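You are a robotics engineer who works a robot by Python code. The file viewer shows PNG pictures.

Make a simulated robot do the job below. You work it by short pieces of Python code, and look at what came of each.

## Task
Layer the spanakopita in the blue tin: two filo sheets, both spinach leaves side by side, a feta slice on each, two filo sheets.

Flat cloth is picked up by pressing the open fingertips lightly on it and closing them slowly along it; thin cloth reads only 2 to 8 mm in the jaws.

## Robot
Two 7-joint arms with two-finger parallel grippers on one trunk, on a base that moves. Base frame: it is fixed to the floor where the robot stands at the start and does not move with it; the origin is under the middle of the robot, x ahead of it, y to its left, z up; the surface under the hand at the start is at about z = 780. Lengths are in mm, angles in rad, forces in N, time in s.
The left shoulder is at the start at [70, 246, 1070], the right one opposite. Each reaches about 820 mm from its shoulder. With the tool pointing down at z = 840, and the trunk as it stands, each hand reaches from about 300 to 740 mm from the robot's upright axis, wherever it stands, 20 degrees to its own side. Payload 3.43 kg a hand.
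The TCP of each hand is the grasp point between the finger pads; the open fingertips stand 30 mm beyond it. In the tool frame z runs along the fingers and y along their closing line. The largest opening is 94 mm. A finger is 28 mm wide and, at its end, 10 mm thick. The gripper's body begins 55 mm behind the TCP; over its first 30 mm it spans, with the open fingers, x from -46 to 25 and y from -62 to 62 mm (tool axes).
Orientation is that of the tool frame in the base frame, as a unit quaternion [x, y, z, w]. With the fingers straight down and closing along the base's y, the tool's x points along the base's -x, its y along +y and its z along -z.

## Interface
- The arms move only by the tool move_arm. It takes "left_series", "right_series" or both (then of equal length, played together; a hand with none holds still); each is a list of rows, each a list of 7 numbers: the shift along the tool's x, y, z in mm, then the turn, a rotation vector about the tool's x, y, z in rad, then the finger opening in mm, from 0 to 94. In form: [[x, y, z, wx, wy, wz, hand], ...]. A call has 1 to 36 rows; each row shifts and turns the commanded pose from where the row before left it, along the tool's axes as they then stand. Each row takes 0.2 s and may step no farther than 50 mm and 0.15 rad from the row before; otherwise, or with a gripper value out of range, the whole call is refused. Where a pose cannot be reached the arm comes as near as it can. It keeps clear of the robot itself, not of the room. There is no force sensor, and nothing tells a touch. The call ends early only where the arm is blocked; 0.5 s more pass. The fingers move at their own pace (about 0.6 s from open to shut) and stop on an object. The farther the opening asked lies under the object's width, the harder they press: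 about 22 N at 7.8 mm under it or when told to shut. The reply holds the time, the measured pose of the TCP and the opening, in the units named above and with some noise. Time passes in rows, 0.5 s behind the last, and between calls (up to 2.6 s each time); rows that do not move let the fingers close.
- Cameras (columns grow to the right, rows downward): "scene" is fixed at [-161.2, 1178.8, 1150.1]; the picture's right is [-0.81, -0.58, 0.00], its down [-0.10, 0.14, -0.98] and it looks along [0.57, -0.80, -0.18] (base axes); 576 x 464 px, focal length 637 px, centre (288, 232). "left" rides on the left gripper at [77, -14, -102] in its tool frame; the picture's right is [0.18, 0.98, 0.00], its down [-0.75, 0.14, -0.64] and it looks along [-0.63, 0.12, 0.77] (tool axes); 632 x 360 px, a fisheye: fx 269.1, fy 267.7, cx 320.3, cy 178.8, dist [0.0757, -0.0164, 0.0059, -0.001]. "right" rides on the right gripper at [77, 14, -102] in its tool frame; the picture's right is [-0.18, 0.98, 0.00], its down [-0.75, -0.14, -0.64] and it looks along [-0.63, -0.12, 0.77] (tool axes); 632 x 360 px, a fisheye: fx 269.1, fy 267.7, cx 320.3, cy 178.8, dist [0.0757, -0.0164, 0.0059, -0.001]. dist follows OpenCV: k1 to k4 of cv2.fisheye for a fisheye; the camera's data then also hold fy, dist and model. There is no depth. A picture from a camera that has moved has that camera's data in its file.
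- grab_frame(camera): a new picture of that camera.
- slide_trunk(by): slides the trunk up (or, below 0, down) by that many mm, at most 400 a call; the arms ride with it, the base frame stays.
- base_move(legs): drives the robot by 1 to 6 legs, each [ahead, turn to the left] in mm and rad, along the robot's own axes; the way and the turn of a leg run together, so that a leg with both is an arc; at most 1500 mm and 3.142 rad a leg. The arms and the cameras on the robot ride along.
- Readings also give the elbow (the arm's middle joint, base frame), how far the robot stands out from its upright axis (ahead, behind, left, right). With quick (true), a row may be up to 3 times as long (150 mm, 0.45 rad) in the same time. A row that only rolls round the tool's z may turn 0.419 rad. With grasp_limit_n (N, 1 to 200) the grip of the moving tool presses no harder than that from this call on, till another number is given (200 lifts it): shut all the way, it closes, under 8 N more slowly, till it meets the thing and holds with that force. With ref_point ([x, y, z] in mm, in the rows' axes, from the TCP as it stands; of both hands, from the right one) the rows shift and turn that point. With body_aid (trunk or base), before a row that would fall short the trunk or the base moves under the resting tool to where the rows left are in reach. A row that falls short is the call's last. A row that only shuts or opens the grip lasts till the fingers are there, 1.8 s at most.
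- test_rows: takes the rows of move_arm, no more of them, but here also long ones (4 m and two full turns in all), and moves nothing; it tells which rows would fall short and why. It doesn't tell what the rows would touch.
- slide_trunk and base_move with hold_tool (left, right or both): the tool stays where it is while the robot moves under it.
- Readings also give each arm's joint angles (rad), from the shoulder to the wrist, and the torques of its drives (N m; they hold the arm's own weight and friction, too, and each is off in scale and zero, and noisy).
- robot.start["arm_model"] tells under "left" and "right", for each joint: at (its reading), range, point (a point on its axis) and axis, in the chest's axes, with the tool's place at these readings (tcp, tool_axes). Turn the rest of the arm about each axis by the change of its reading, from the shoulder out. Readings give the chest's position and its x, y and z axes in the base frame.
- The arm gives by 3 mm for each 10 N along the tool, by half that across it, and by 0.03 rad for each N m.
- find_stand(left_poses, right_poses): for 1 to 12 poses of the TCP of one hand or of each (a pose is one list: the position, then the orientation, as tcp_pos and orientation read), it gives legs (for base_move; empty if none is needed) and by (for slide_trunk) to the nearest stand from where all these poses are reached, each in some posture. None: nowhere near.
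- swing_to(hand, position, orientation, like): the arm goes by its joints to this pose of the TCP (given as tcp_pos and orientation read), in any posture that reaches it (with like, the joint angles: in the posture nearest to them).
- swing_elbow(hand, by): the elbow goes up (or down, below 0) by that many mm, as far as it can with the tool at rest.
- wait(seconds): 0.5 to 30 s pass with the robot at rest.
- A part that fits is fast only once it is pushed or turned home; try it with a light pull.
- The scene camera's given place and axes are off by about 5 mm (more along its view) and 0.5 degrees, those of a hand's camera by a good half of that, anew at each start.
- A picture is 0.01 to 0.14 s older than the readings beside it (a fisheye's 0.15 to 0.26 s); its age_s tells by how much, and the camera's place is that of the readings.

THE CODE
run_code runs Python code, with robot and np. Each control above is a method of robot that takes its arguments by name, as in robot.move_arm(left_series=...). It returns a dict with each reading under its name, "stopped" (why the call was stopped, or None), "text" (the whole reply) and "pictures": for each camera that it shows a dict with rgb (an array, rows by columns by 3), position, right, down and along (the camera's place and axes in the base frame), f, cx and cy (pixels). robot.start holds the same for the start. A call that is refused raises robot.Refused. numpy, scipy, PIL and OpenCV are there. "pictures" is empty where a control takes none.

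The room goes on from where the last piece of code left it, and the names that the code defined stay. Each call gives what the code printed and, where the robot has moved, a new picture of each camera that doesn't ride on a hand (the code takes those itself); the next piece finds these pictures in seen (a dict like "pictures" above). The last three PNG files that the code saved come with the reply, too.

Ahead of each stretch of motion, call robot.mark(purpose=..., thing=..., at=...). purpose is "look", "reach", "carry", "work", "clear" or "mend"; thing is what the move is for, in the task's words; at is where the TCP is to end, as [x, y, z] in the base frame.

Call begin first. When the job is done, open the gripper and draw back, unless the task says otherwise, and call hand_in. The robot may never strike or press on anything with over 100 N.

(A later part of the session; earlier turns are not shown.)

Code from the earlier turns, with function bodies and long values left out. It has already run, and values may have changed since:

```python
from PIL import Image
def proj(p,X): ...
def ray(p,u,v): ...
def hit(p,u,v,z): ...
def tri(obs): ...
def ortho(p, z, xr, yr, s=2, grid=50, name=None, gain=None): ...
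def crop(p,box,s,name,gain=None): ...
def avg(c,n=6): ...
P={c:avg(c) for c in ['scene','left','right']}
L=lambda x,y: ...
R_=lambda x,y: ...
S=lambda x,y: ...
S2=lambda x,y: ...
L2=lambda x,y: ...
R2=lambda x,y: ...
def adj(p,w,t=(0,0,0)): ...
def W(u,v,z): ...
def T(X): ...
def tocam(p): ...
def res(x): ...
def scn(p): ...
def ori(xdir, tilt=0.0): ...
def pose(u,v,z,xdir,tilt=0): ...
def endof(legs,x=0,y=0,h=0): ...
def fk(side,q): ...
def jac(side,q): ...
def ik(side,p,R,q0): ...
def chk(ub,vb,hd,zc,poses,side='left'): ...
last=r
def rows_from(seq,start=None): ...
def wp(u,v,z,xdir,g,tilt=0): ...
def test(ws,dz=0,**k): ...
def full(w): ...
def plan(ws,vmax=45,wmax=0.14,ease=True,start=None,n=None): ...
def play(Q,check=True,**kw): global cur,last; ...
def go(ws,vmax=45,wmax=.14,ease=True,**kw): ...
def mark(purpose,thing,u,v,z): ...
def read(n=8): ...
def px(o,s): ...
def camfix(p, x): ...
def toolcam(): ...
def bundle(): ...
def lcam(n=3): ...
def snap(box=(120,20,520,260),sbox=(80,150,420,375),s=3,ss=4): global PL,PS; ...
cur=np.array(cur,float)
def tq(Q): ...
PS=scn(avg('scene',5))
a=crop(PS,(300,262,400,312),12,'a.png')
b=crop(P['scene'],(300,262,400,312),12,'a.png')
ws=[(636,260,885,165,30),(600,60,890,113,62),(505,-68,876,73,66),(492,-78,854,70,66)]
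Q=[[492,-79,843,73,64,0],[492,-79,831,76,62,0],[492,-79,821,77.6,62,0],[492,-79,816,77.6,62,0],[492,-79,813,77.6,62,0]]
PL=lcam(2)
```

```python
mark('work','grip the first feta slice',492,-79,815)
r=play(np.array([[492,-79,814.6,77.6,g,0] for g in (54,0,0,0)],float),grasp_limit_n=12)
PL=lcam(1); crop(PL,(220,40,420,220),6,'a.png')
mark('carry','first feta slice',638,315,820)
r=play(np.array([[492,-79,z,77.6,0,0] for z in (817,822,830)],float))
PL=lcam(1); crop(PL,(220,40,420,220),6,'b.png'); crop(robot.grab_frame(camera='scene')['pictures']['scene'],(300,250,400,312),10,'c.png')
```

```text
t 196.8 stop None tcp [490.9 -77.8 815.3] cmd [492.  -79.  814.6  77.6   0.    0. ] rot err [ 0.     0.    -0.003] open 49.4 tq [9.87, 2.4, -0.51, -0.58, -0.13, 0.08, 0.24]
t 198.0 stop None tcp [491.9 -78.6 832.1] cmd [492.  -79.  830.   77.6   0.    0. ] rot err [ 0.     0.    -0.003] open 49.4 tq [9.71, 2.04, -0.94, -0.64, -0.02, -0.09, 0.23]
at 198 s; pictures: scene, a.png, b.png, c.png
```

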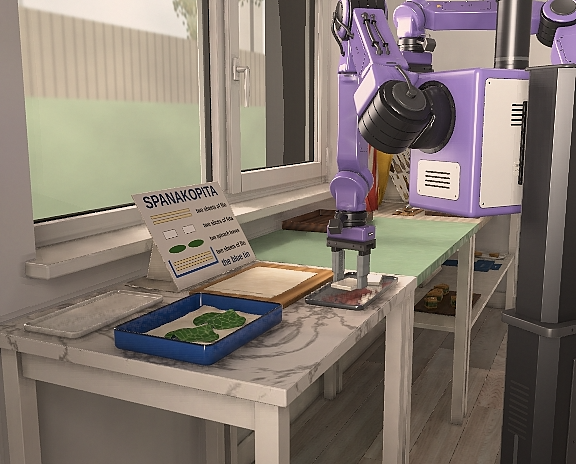

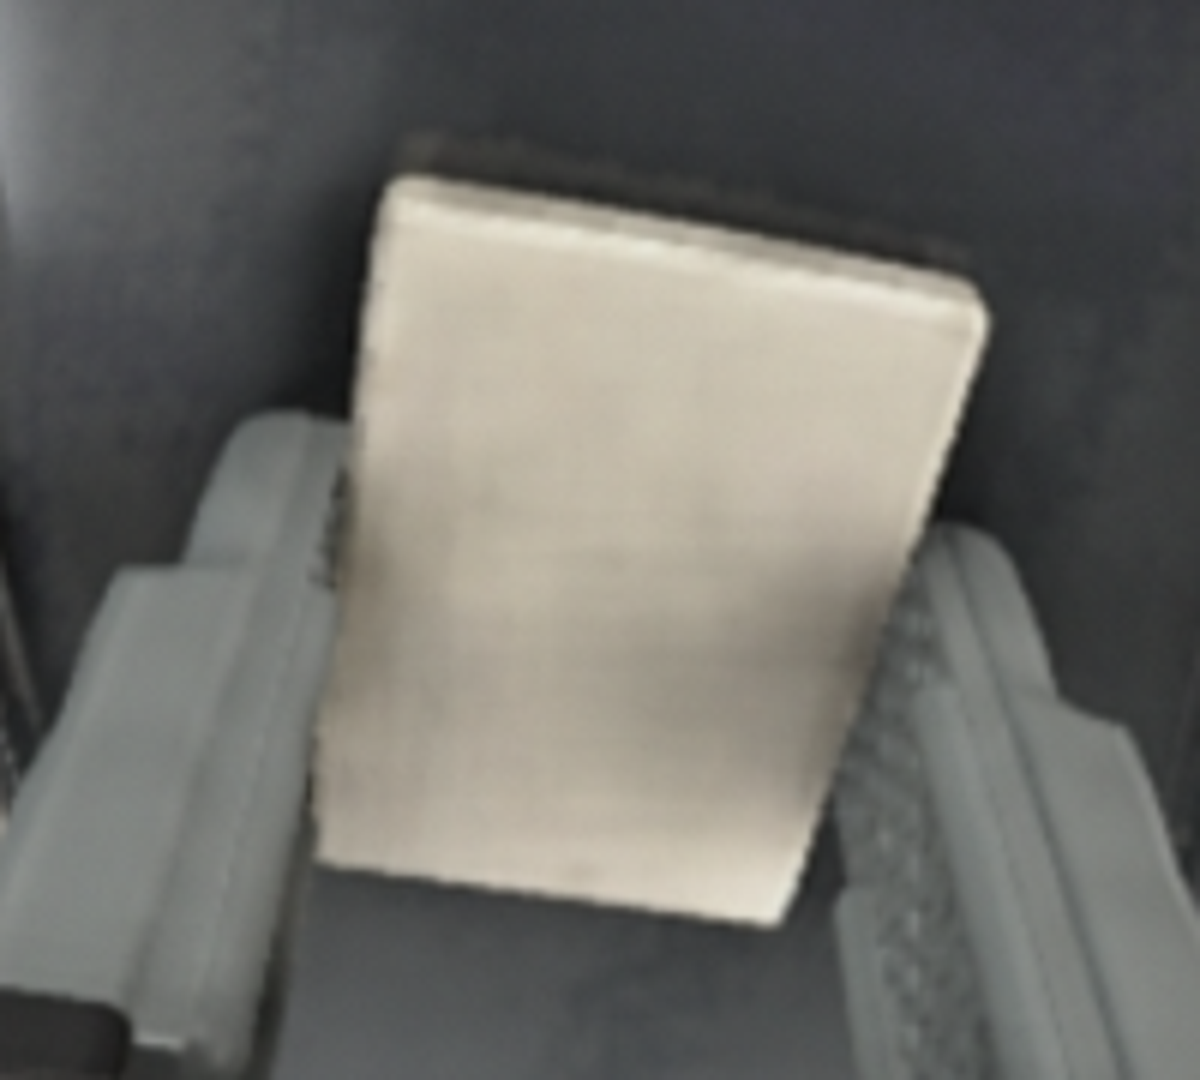

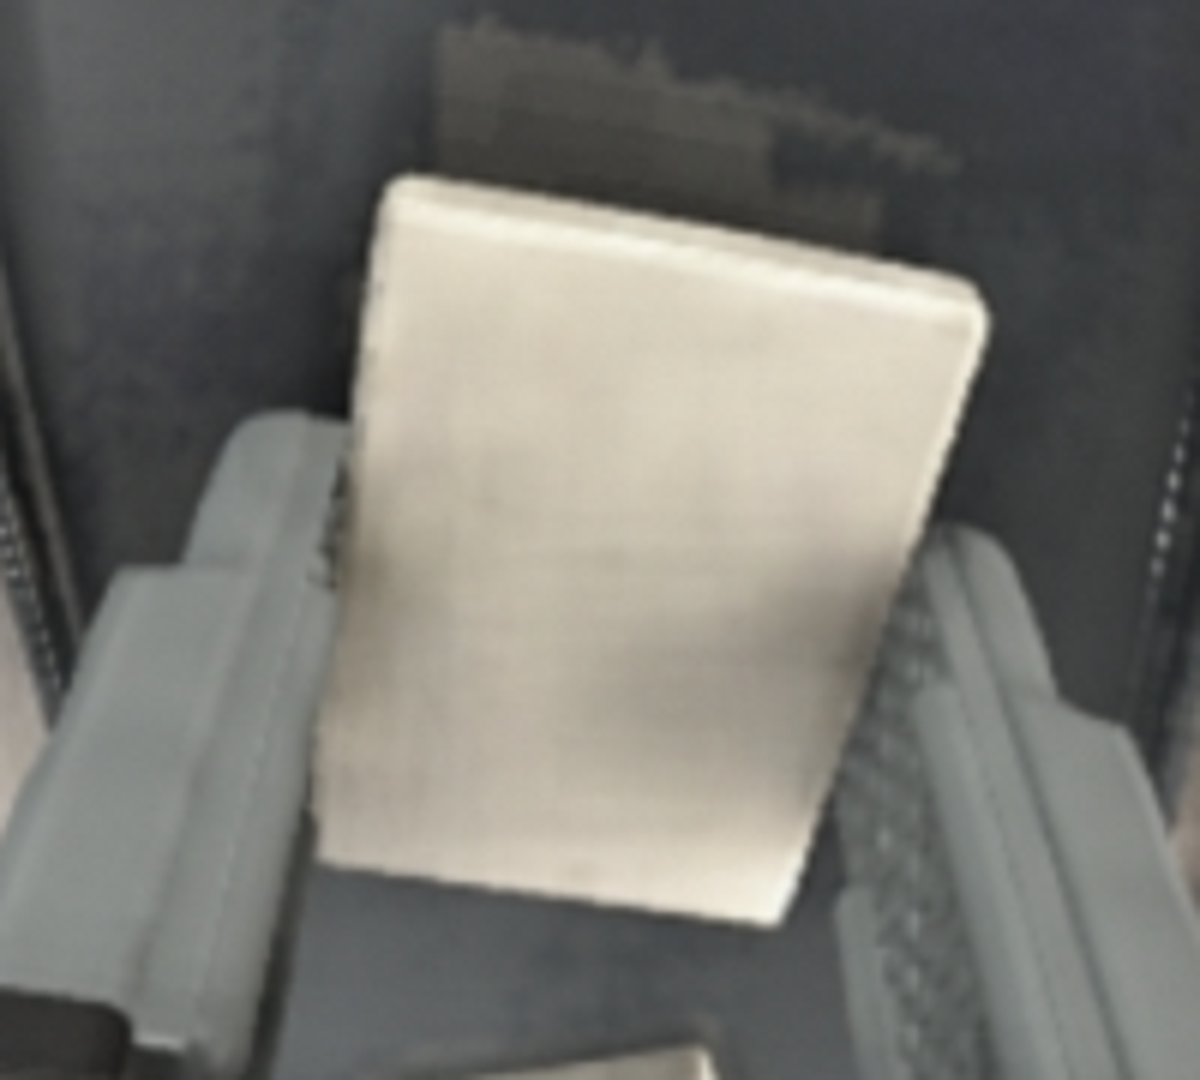

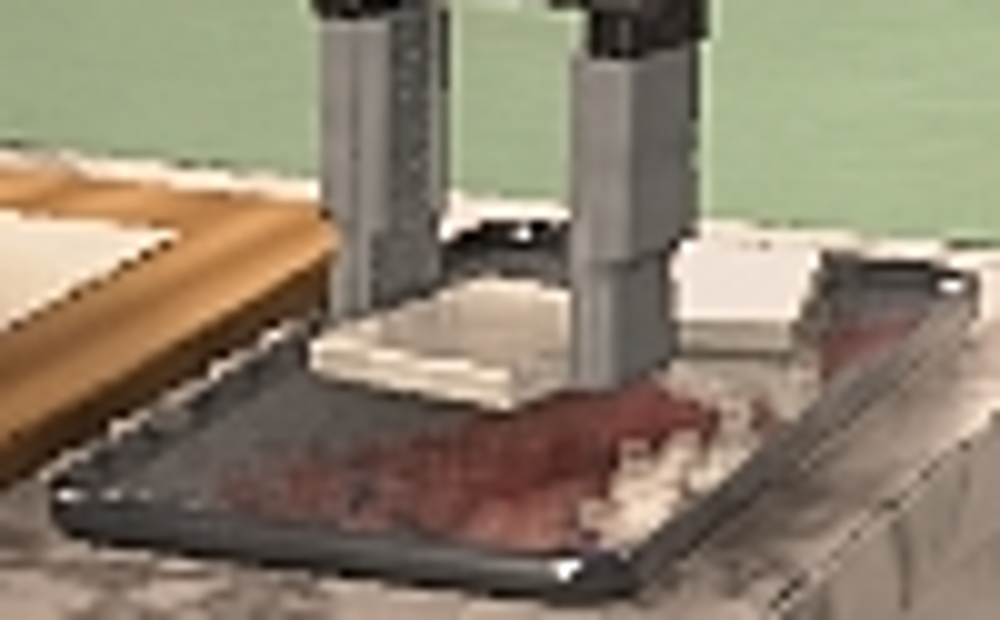

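```python
ws=[(500,-68,858,82,0),(600,60,870,118,0),(635,265,868,168,0),(637,315,850,180,0)]
r=go(ws,vmax=32,wmax=.12)
PL=lcam(2); PS=scn(avg('scene',2)); crop(PL,(120,0,520,260),3,'a.png'); crop(PS,(100,250,300,385),6,'b.png')
```

```text
t 202.1 stop None tcp [638.2 318.3 850.9] cmd [637. 315. 850. 180.   0.   0.] rot err [0. 0. 0.] open 49.4 tq [6.32, -8.54, -4.53, -2.12, -0.11, 0.15, 0.13]
at 202 s; pictures: scene, a.png, b.png
```

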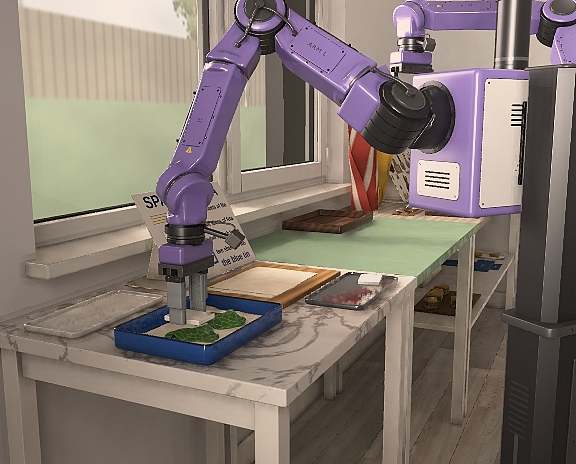

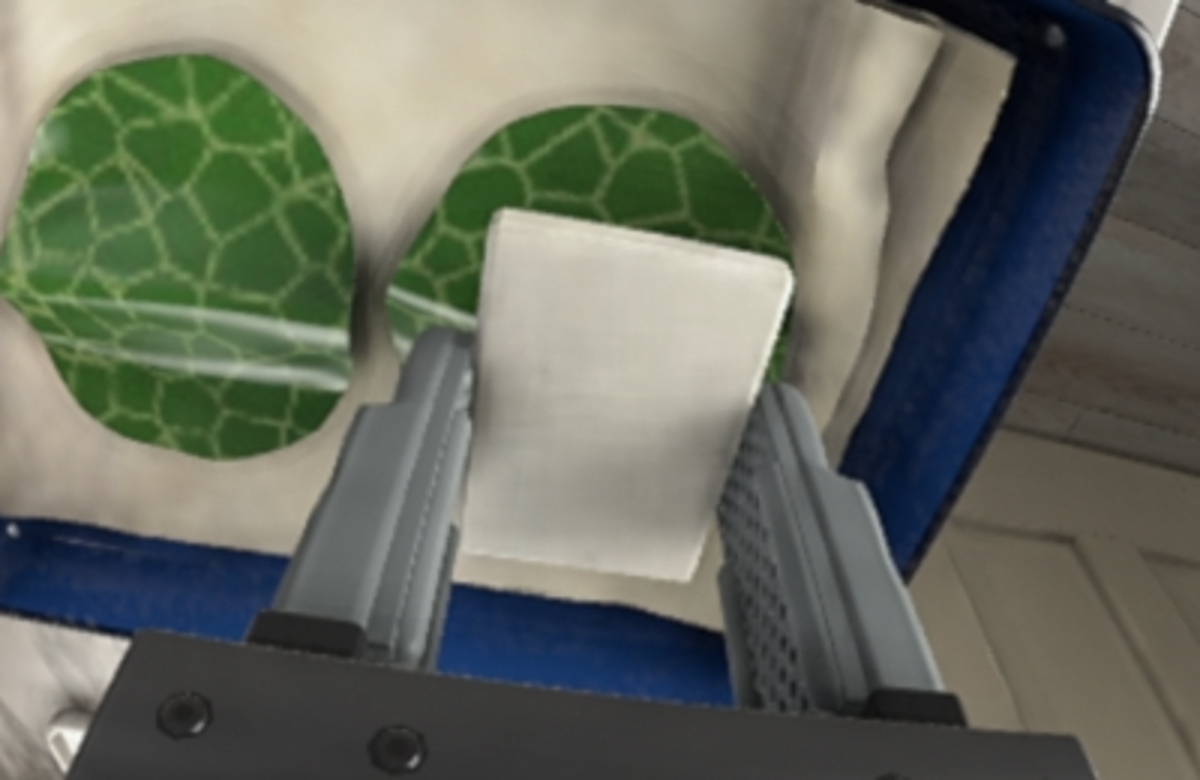

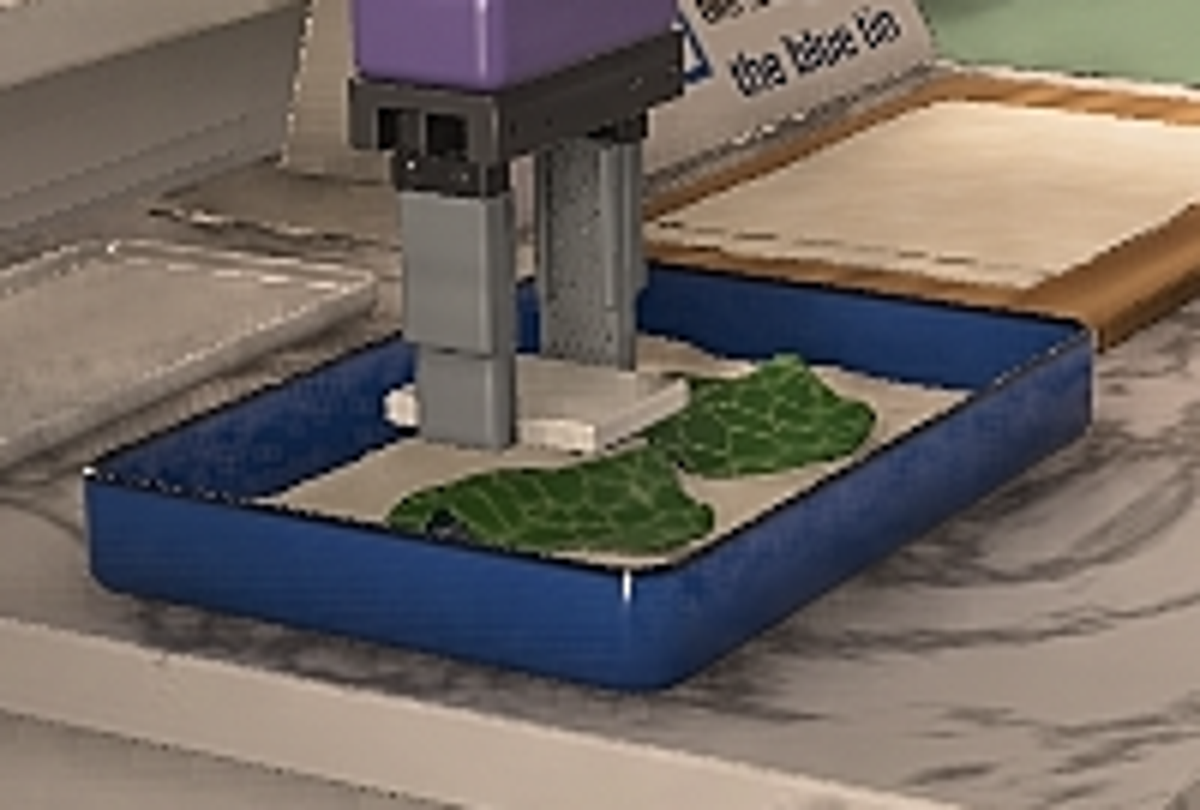

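```python
import inspect
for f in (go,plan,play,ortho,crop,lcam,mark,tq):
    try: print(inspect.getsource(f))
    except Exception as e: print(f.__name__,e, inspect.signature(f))
print(cur)
PL=lcam(3); PS=scn(avg('scene',3))
crop(PL,(120,0,520,360),2,'h.png',1.0)
crop(PS,(100,230,300,385),5,'s.png',1.0)
ortho(tocam(PL),790,(520,760),(130,420),3,name='o.png')
```

```text
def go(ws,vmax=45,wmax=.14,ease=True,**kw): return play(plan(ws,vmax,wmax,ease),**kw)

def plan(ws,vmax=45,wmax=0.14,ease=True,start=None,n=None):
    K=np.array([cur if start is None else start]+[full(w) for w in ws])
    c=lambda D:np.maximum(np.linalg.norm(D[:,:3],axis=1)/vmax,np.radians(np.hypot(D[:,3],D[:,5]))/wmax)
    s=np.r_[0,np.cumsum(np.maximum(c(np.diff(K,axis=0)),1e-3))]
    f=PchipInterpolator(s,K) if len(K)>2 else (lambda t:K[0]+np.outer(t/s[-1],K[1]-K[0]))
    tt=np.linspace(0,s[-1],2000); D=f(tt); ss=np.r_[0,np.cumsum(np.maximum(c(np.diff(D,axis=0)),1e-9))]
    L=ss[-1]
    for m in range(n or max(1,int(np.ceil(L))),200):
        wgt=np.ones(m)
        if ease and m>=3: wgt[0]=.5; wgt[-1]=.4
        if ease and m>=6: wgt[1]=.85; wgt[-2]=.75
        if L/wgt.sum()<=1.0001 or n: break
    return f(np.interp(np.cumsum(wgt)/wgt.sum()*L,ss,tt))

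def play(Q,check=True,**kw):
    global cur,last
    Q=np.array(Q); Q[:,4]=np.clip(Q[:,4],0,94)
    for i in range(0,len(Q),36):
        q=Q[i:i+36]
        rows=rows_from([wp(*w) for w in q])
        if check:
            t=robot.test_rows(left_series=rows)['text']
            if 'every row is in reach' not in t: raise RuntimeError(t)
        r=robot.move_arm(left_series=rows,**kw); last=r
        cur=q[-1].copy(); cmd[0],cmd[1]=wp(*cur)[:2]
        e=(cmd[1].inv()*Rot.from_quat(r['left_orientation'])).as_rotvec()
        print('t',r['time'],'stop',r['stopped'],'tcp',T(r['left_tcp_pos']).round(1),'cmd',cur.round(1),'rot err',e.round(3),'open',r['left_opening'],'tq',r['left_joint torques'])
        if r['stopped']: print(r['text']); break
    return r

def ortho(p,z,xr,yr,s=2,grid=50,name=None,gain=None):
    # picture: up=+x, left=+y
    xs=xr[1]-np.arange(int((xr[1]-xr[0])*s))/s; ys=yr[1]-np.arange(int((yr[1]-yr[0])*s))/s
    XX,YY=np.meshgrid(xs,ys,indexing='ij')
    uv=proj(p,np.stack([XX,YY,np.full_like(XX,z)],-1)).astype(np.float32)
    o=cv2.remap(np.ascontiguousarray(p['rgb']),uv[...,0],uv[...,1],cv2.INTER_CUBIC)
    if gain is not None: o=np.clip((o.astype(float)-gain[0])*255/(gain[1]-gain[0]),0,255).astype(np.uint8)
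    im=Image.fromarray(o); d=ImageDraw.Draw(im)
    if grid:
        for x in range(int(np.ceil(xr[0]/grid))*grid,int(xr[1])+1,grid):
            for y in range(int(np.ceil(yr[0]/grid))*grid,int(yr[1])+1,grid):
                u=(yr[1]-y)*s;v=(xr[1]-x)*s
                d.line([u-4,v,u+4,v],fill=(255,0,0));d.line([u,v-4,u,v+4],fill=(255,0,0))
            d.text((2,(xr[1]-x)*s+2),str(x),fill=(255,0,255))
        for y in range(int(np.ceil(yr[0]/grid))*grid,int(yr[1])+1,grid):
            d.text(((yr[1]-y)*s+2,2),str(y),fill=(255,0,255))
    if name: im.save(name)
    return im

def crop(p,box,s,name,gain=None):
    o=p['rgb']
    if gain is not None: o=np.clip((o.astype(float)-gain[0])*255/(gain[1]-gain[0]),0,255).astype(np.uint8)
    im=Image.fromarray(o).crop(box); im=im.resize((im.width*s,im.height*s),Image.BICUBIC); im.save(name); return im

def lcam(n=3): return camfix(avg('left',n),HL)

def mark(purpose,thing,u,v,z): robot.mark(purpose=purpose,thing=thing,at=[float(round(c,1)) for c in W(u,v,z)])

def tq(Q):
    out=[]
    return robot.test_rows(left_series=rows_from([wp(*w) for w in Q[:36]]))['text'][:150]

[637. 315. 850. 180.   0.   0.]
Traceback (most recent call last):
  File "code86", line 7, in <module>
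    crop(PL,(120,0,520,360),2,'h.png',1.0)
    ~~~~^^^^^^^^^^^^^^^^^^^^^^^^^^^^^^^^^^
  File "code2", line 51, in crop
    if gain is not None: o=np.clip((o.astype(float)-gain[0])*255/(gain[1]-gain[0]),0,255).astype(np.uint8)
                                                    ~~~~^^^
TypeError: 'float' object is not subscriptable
at 202 s; pictures: none, as the robot has not moved
```

```python
crop(PL,(120,0,520,360),2,'h.png')
crop(PS,(100,230,300,385),5,'s.png')
ortho(tocam(PL),790,(520,760),(130,420),3,name='o.png')
```

```text
at 202 s; pictures: h.png, s.png, o.png
```

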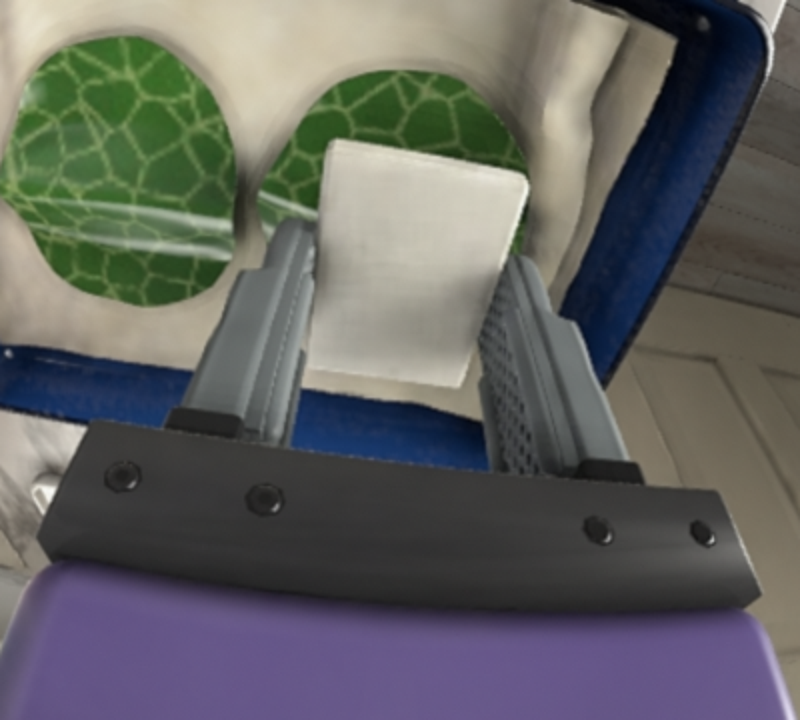

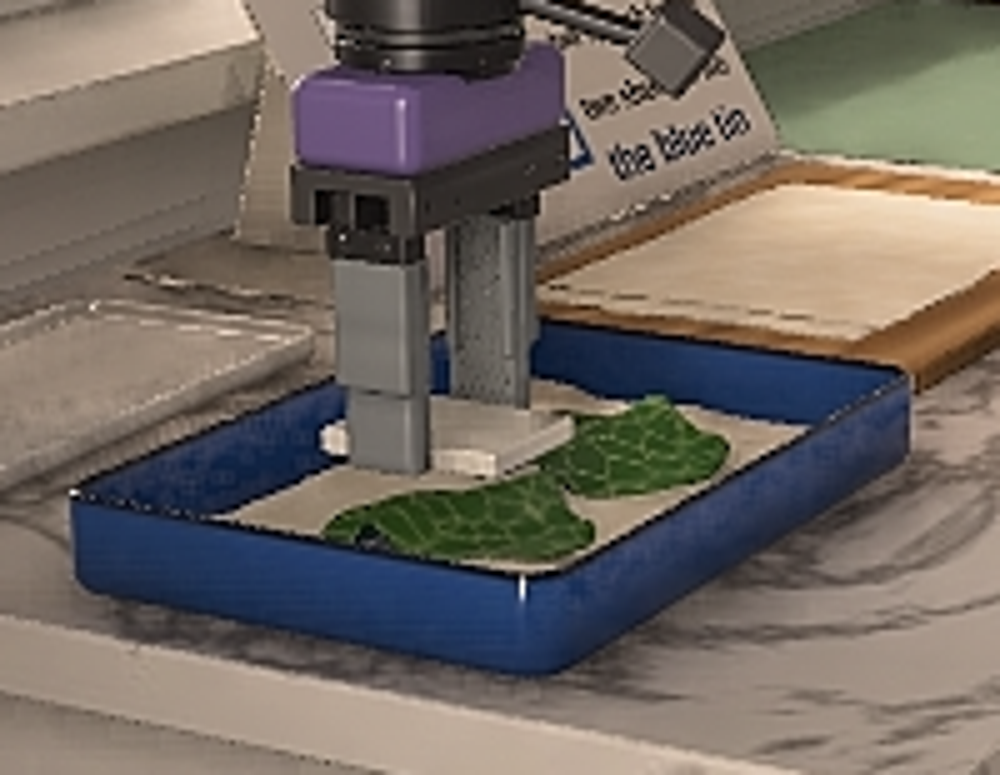

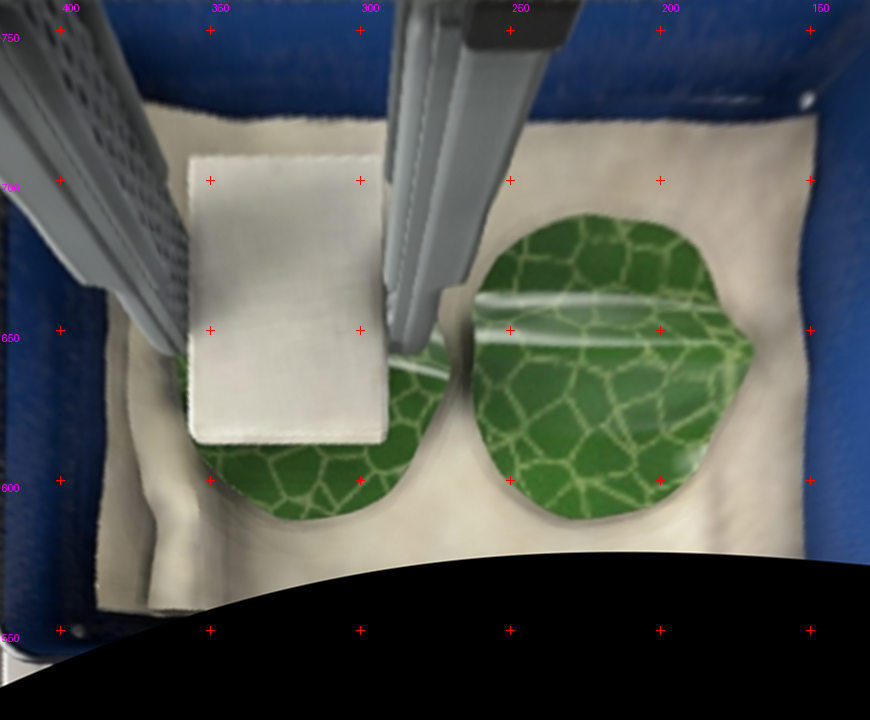

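```python
ortho(tocam(PL),829,(560,720),(240,390),4,name='o0.png',grid=25)
mark('carry','first feta slice onto the left spinach leaf',636,313,819)
play(np.array([[636.5,314,842,180,0,0],[636,313,832,180,0,0],[636,312.5,825,180,0,0],[636,312.5,821,180,0,0],[636,312.5,818.8,180,0,0]],float),grasp_limit_n=12)
PL=lcam(3); PS=scn(avg('scene',3))
crop(PL,(120,0,520,360),2,'h.png')
crop(PS,(100,230,300,385),5,'s.png')
```

```text
t 203.4 stop None tcp [636.9 313.7 820.6] cmd [636.  312.5 818.8 180.    0.    0. ] rot err [0. 0. 0.] open 49.4 tq [5.7, -7.79, -3.86, -2.36, -0.19, 0.12, 0.18]
at 203 s; pictures: scene, o0.png, h.png, s.png
```

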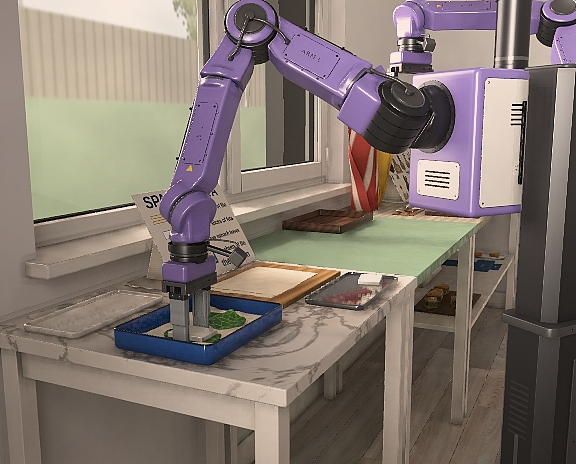

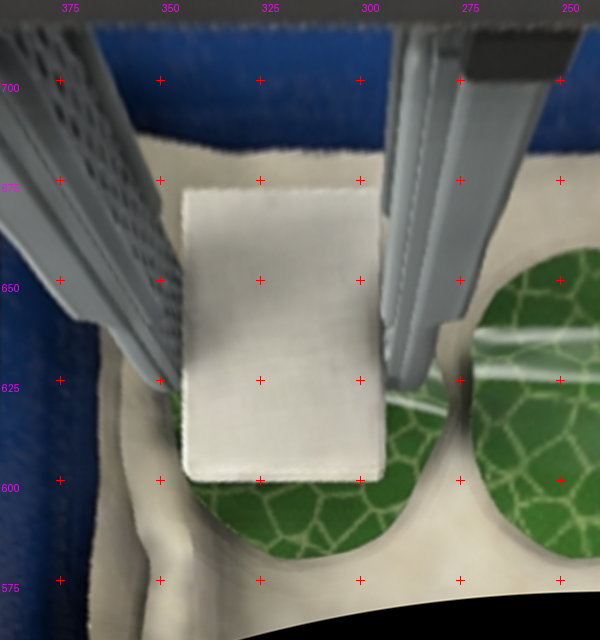

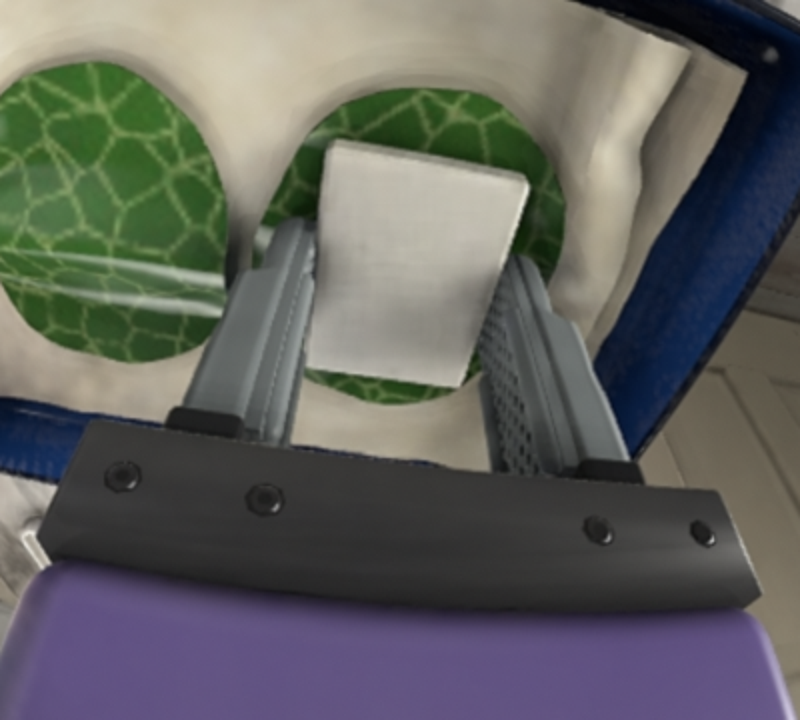

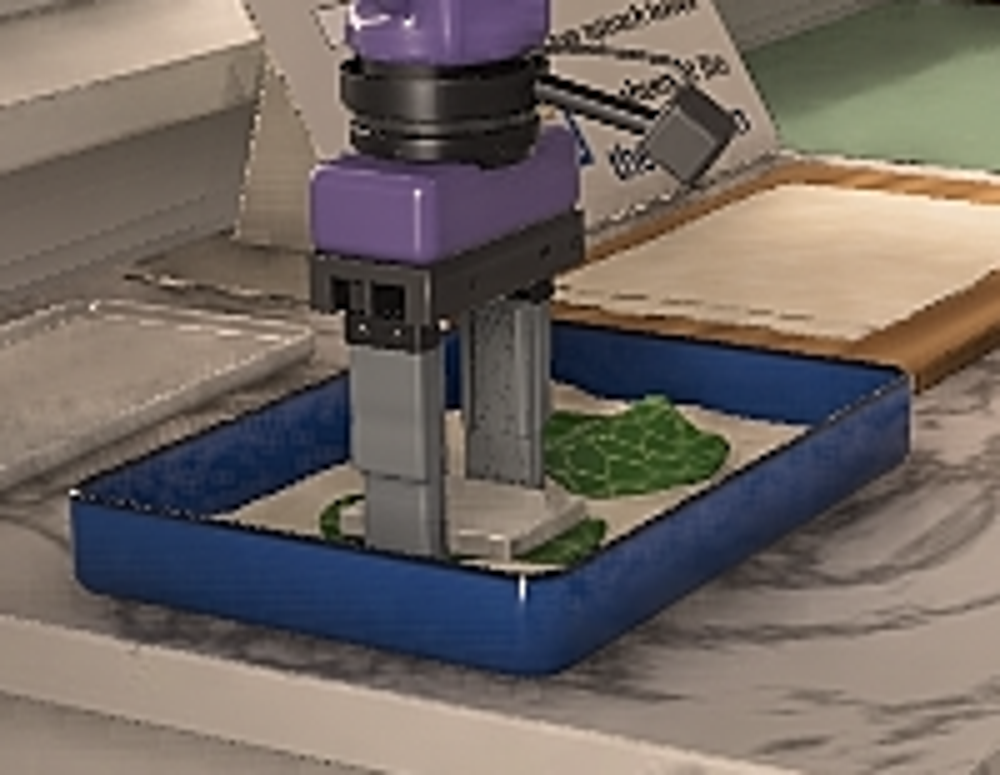

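```python
mark('clear','first feta slice',636,305,868)
play(np.array([[636,312.5,819.8,180,52,0],[636,312.5,821,180,57,0],[636,312.5,823,180,60,0],[636,312.5,831,180,62,0],[636,312,848,180,62,0],[636,305,868,180,62,0]],float))
PL=lcam(3); PS=scn(avg('scene',3))
crop(PL,(120,0,520,360),2,'h.png')
crop(PS,(100,230,300,385),5,'s.png')
ortho(tocam(PL),795,(540,760),(130,420),3,name='o.png')
```

```text
t 205.0 stop None tcp [634.3 305.3 869.6] cmd [636. 305. 868. 180.  62.   0.] rot err [-0.002 -0.002  0.   ] open 62.2 tq [6.64, -7.97, -4.42, -2.3, -0.19, -0.08, 0.21]
at 205 s; pictures: scene, h.png, s.png, o.png
```

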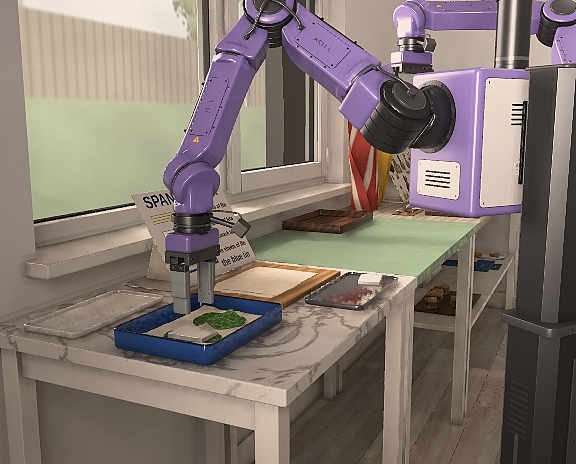

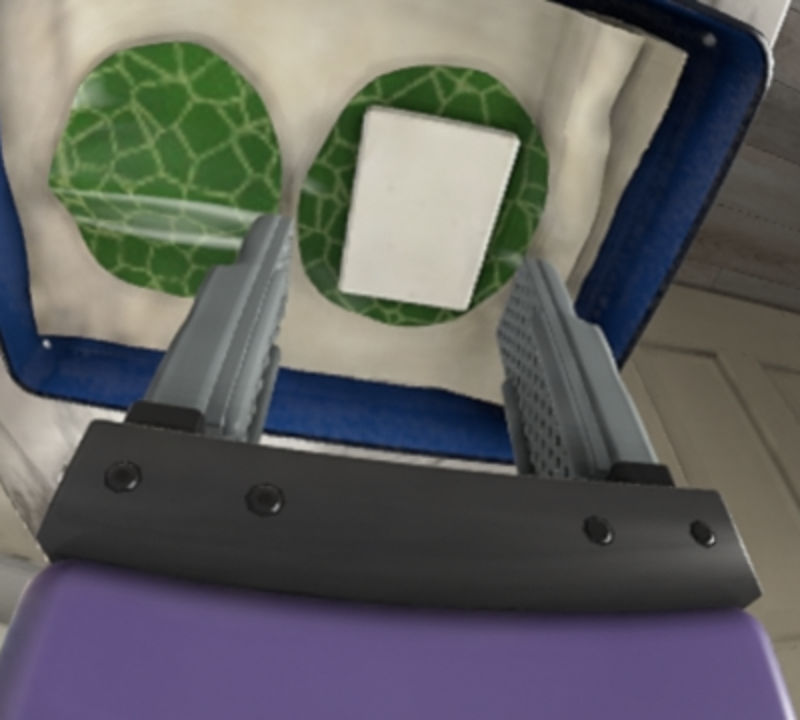

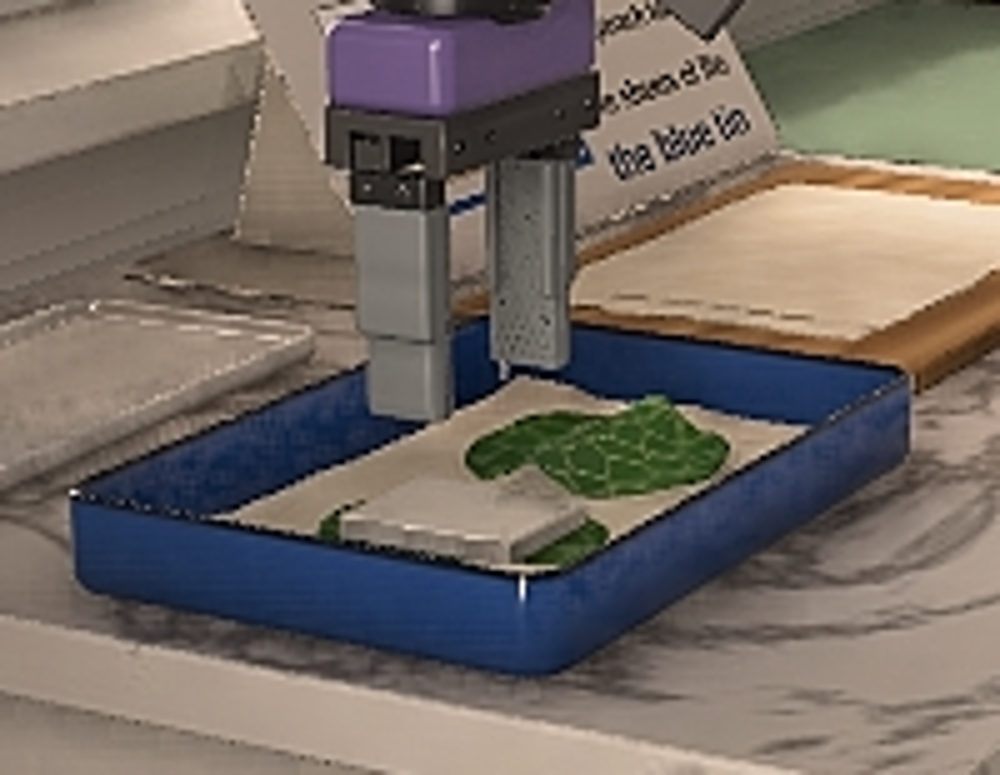

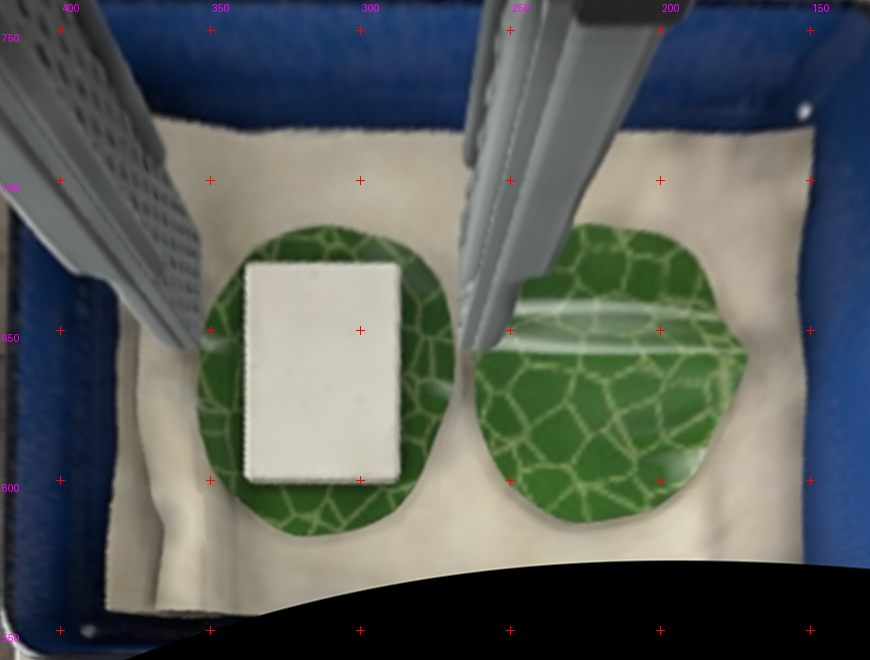

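```python
mark('reach','second feta slice',486,-199,815)
ws=[(625,150,885,160,62),(590,-20,890,132,62),(515,-165,875,108,62),(486,-199,855,103,62)]
print(test(ws))
go(ws,vmax=46,wmax=.14)
PL=lcam(3); PS=scn(avg('scene',3))
crop(PL,(120,0,520,360),2,'h.png')
ortho(tocam(PL),794,(410,570),(-280,-120),5,name='o.png',grid=20)
```

```text
left hand would fall short: row 3 (row 3: the arm would meet the robot's body; short by 51.0 mm and 0.14 rad; another posture of the arm reaches the last pose; with body_aid the robot looks for a place from which the rows are in reach)
None
Traceback (most recent call last):
  File "code90", line 4, in <module>
    go(ws,vmax=46,wmax=.14)
    ~~^^^^^^^^^^^^^^^^^^^^^
  File "code13", line 35, in go
    def go(ws,vmax=45,wmax=.14,ease=True,**kw): return play(plan(ws,vmax,wmax,ease),**kw)
                                                       ~~~~^^^^^^^^^^^^^^^^^^^^^^^^^^^^^^
  File "code13", line 28, in play
    if 'every row is in reach' not in t: raise RuntimeError(t)
                                         ^^^^^^^^^^^^^^^^^^^^^
RuntimeError: left hand would fall short: row 12 (row 12: the arm would meet the robot's body; short by 17.0 mm and 0.035 rad; another posture of the arm reaches the last pose; with body_aid the robot looks for a place from which the rows are in reach)
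at 205 s; pictures: scene
```

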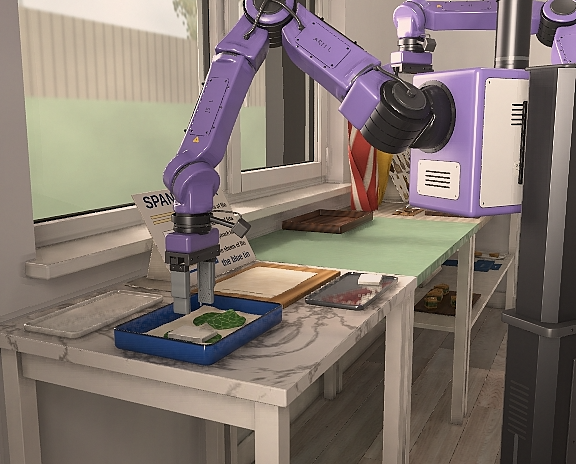

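```python
print(last['text'])
cands={
'a':[(620,0,900,130,62),(486,-199,860,103,62),(486,-199,813,103,62)],
'b':[(630,100,890,150,62),(620,-60,900,120,62),(540,-190,880,103,62),(486,-199,855,103,62),(486,-199,813,103,62)],
'c':[(630,100,890,130,62),(620,-60,900,103,62),(540,-190,880,103,62),(486,-199,855,103,62),(486,-199,813,103,62)],
'd':[(630,100,890,180,62),(620,-60,900,170,62),(540,-190,880,130,62),(486,-199,855,103,62),(486,-199,813,103,62)],
'e':[(630,100,890,210,62),(620,-60,900,250,62),(540,-190,880,280,62),(486,-199,855,283,62),(486,-199,813,283,62)],
}
for k,ws in cands.items():
    Q=plan(ws,46,.14); print(k,len(Q),robot.test_rows(left_series=rows_from([wp(*w) for w in Q[:36]]))['text'][:300])
```

```text
time: 205.0
left_tcp_pos: [576.6, 403.8, 869.6]
left_orientation: [-0.081, 0.997, 0.001, 0.001]
left_opening: 62.2
left_joint angles: [2.421, 0.429, -1.058, 2.124, 1.162, -0.6, -1.215]
left_joint torques: [6.64, -7.97, -4.42, -2.3, -0.19, -0.08, 0.21]
left_elbow: [544.6, 223.8, 1340.2]
right_tcp_pos: [521.1, -328.7, 1215.9]
right_orientation: [0.233, 0.973, 0.0, -0.001]
right_opening: 93.9
right_joint angles: [2.539, 0.44, 1.002, 1.525, 1.778, 1.944, -2.936]
right_joint torques: [14.29, 1.81, 5.24, -4.68, 0.11, -0.04, 0.05]
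right_elbow: [203.1, -431.8, 1376.4]
left joints allow a turn about the tool's z of: [2.793, -4.189]
trunk travel left (down, up): [-740.0, 100.0]
robot x, y, heading: [145.1, -20.0, -0.468]
stands out: [531.0, 272.0, 621.0, 426.0]
chest position: [146.3, -13.2, 1160.4]
chest axes: [[0.8926, -0.4509, -0.0001], [0.4509, 0.8926, 0.0005], [-0.0001, -0.0005, 1.0]]
a 15 left hand would fall short: row 11 (row 11: the arm would meet the robot's body; short by 10.0 mm and 0.017 rad; another posture of the arm reaches the last pose; with body_aid the robot looks for a place from which the rows are in reach)
b 16 left hand would fall short: row 13 (row 13: the arm would meet the robot's body; short by 41.0 mm and 0.035 rad; another posture of the arm reaches the last pose; with body_aid the robot looks for a place from which the rows are in reach)
c 18 left hand would fall short: row 15 (row 15: the arm would meet the robot's body; short by 21.0 mm and 0.0 rad; another posture of the arm reaches the last pose; with body_aid the robot looks for a place from which the rows are in reach)
d 19 every row is in reach
e 18 left hand would fall short: row 11, 17, 18 (row 11: the arm would meet the robot's body; short by 21.0 mm and 0.087 rad; another posture of the arm reaches the last pose; with body_aid the robot looks for a place from which the rows are in reach)
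at 205 s; pictures: scene
```

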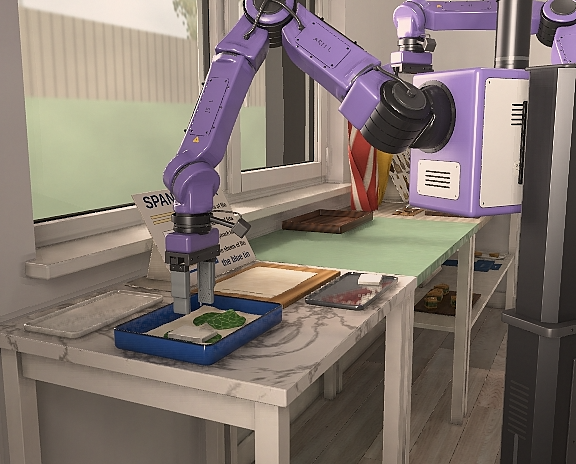

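```python
def tst(ws,vmax=70,wmax=.25):
    Q=plan(ws,vmax,wmax,ease=False)
    return len(Q),robot.test_rows(left_series=rows_from([wp(*w) for w in Q[:36]]))['text'][:260]
out=[(630,100,880,180,62),(610,-60,880,170,62),(535,-185,872,130,62),(486,-199,855,103,62),(486,-199,813,103,62)]
back=[(486,-199,862,103,62),(535,-185,868,130,62),(610,-60,868,170,62),(635,120,868,180,62),(639,220,860,180,62),(639,220,819,180,62)]
print(tst(out+back))
for o in ([(600,100,875,180,62),(560,-60,872,165,62),(510,-170,866,130,62),(486,-199,855,103,62),(486,-199,813,103,62)],
          [(590,100,875,175,62),(540,-60,872,155,62),(500,-170,866,120,62),(486,-199,855,103,62),(486,-199,813,103,62)],
          [(615,100,875,180,62),(585,-60,872,170,62),(520,-180,866,130,62),(486,-199,855,103,62),(486,-199,813,103,62)],
          out):
    print(tst(o,46,.14))
```

```text
(21, 'every row is in reach')
(17, "left hand would fall short: row 10 (row 10: the arm would meet the robot's body; short by 11.0 mm and 0.052 rad; another posture of the arm reaches the last pose; with body_aid the robot looks for a place from which the rows are in reach)")
(16, "left hand would fall short: row 11 (row 11: the arm would meet the robot's body; short by 17.0 mm and 0.087 rad; another posture of the arm reaches the last pose; with body_aid the robot looks for a place from which the rows are in reach)")
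(18, "left hand would fall short: row 11 (row 11: the arm would meet the robot's body; short by 9.0 mm and 0.052 rad; another posture of the arm reaches the last pose; with body_aid the robot looks for a place from which the rows are in reach)")
(18, 'every row is in reach')
at 205 s; pictures: scene
```

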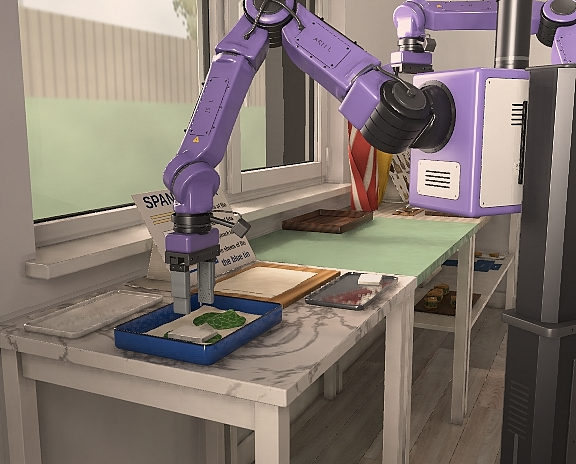

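```python
o2=[(636,100,878,180,62),(622,-60,878,170,62),(542,-188,870,130,62),(486,-199,855,103,62)]
r=tst(o2+[(486,-199,813,103,62)],46,.14); print(r)
ws=o2 if 'every row' in r[1] else out[:-1]
mark('reach','second feta slice',486,-199,815)
go(ws,vmax=46,wmax=.14)
PL=lcam(3); PS=scn(avg('scene',3))
crop(PL,(120,0,520,360),2,'h.png')
ortho(tocam(PL),794,(410,570),(-280,-120),5,name='o.png',grid=20)
```

```text
(18, 'every row is in reach')
t 209.1 stop None tcp [ 485.7 -198.5  856.5] cmd [ 486. -199.  855.  103.   62.    0.] rot err [ 0.004 -0.001 -0.002] open 62.2 tq [10.42, 4.65, -0.04, -2.81, -0.19, 0.09, 0.17]
at 209 s; pictures: scene, h.png, o.png
```

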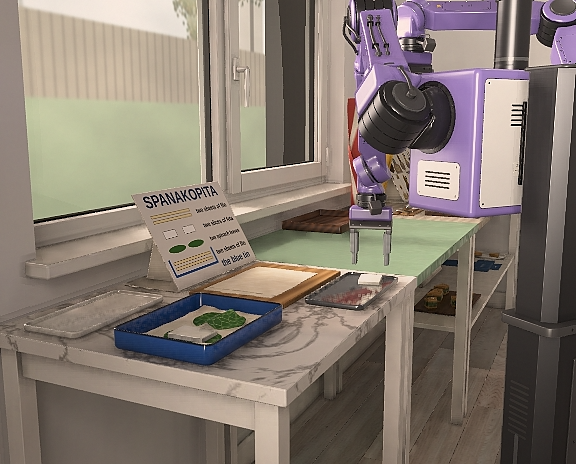

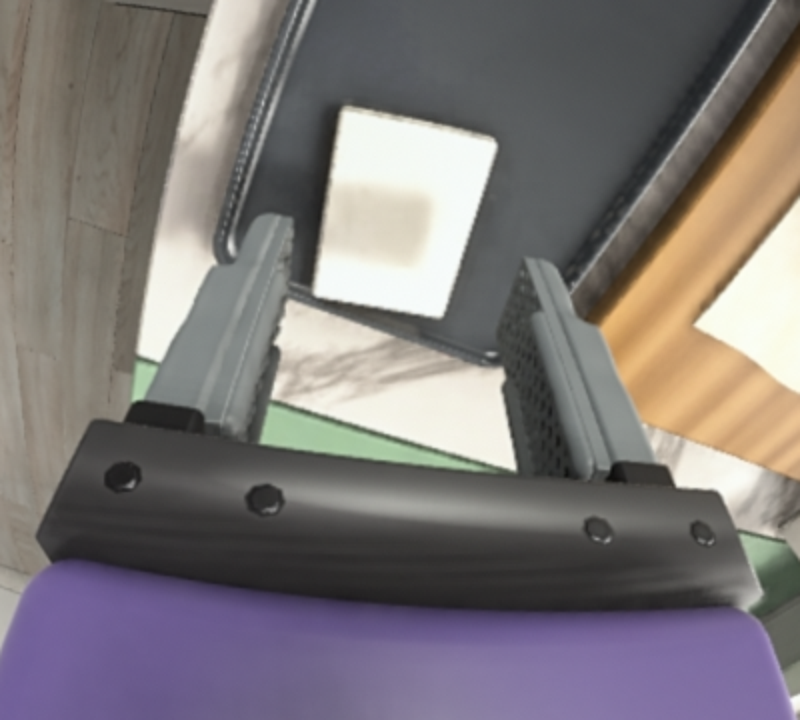

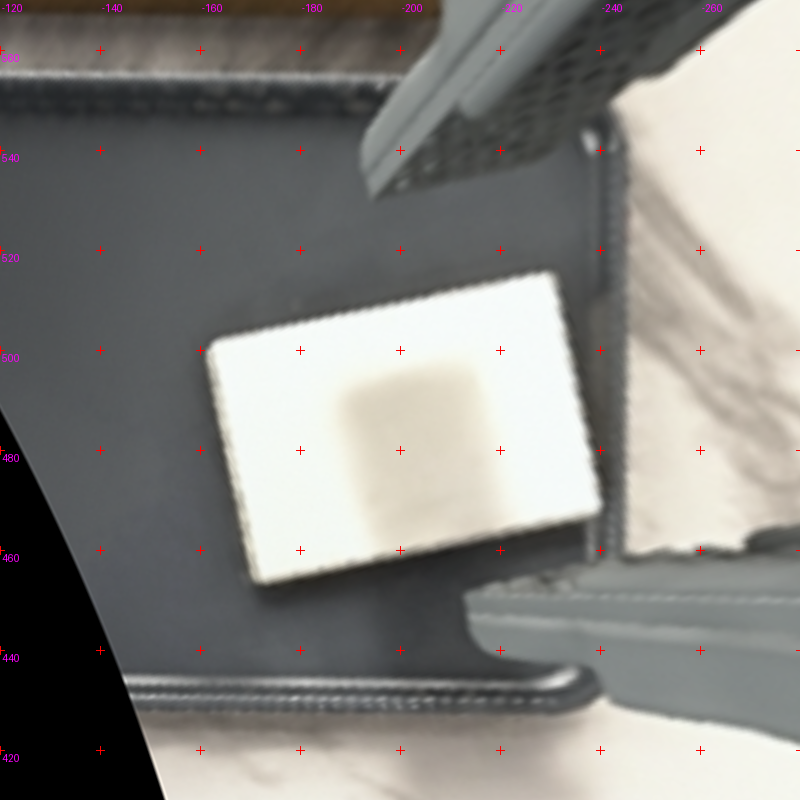

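```python
mark('reach','second feta slice',484.7,-201,815)
play(np.array([[485.3,-200.5,845,102,61,0],[484.8,-201.3,832,101.7,61,0],[484.8,-201.3,822,101.7,61,0],[484.8,-201.3,816,101.7,61,0],[484.8,-201.3,813.2,101.7,61,0]],float))
PL=lcam(3)
crop(PL,(120,0,520,360),2,'h.png')
ortho(tocam(PL),794,(410,570),(-280,-120),5,name='o.png',grid=20)
```

```text
t 210.6 stop None tcp [ 484.4 -201.5  815.6] cmd [ 484.8 -201.3  813.2  101.7   61.     0. ] rot err [ 0.004  0.002 -0.008] open 61.6 tq [10.89, 4.16, 0.13, -2.71, -0.09, 0.11, 0.25]
at 211 s; pictures: scene, h.png, o.png
```

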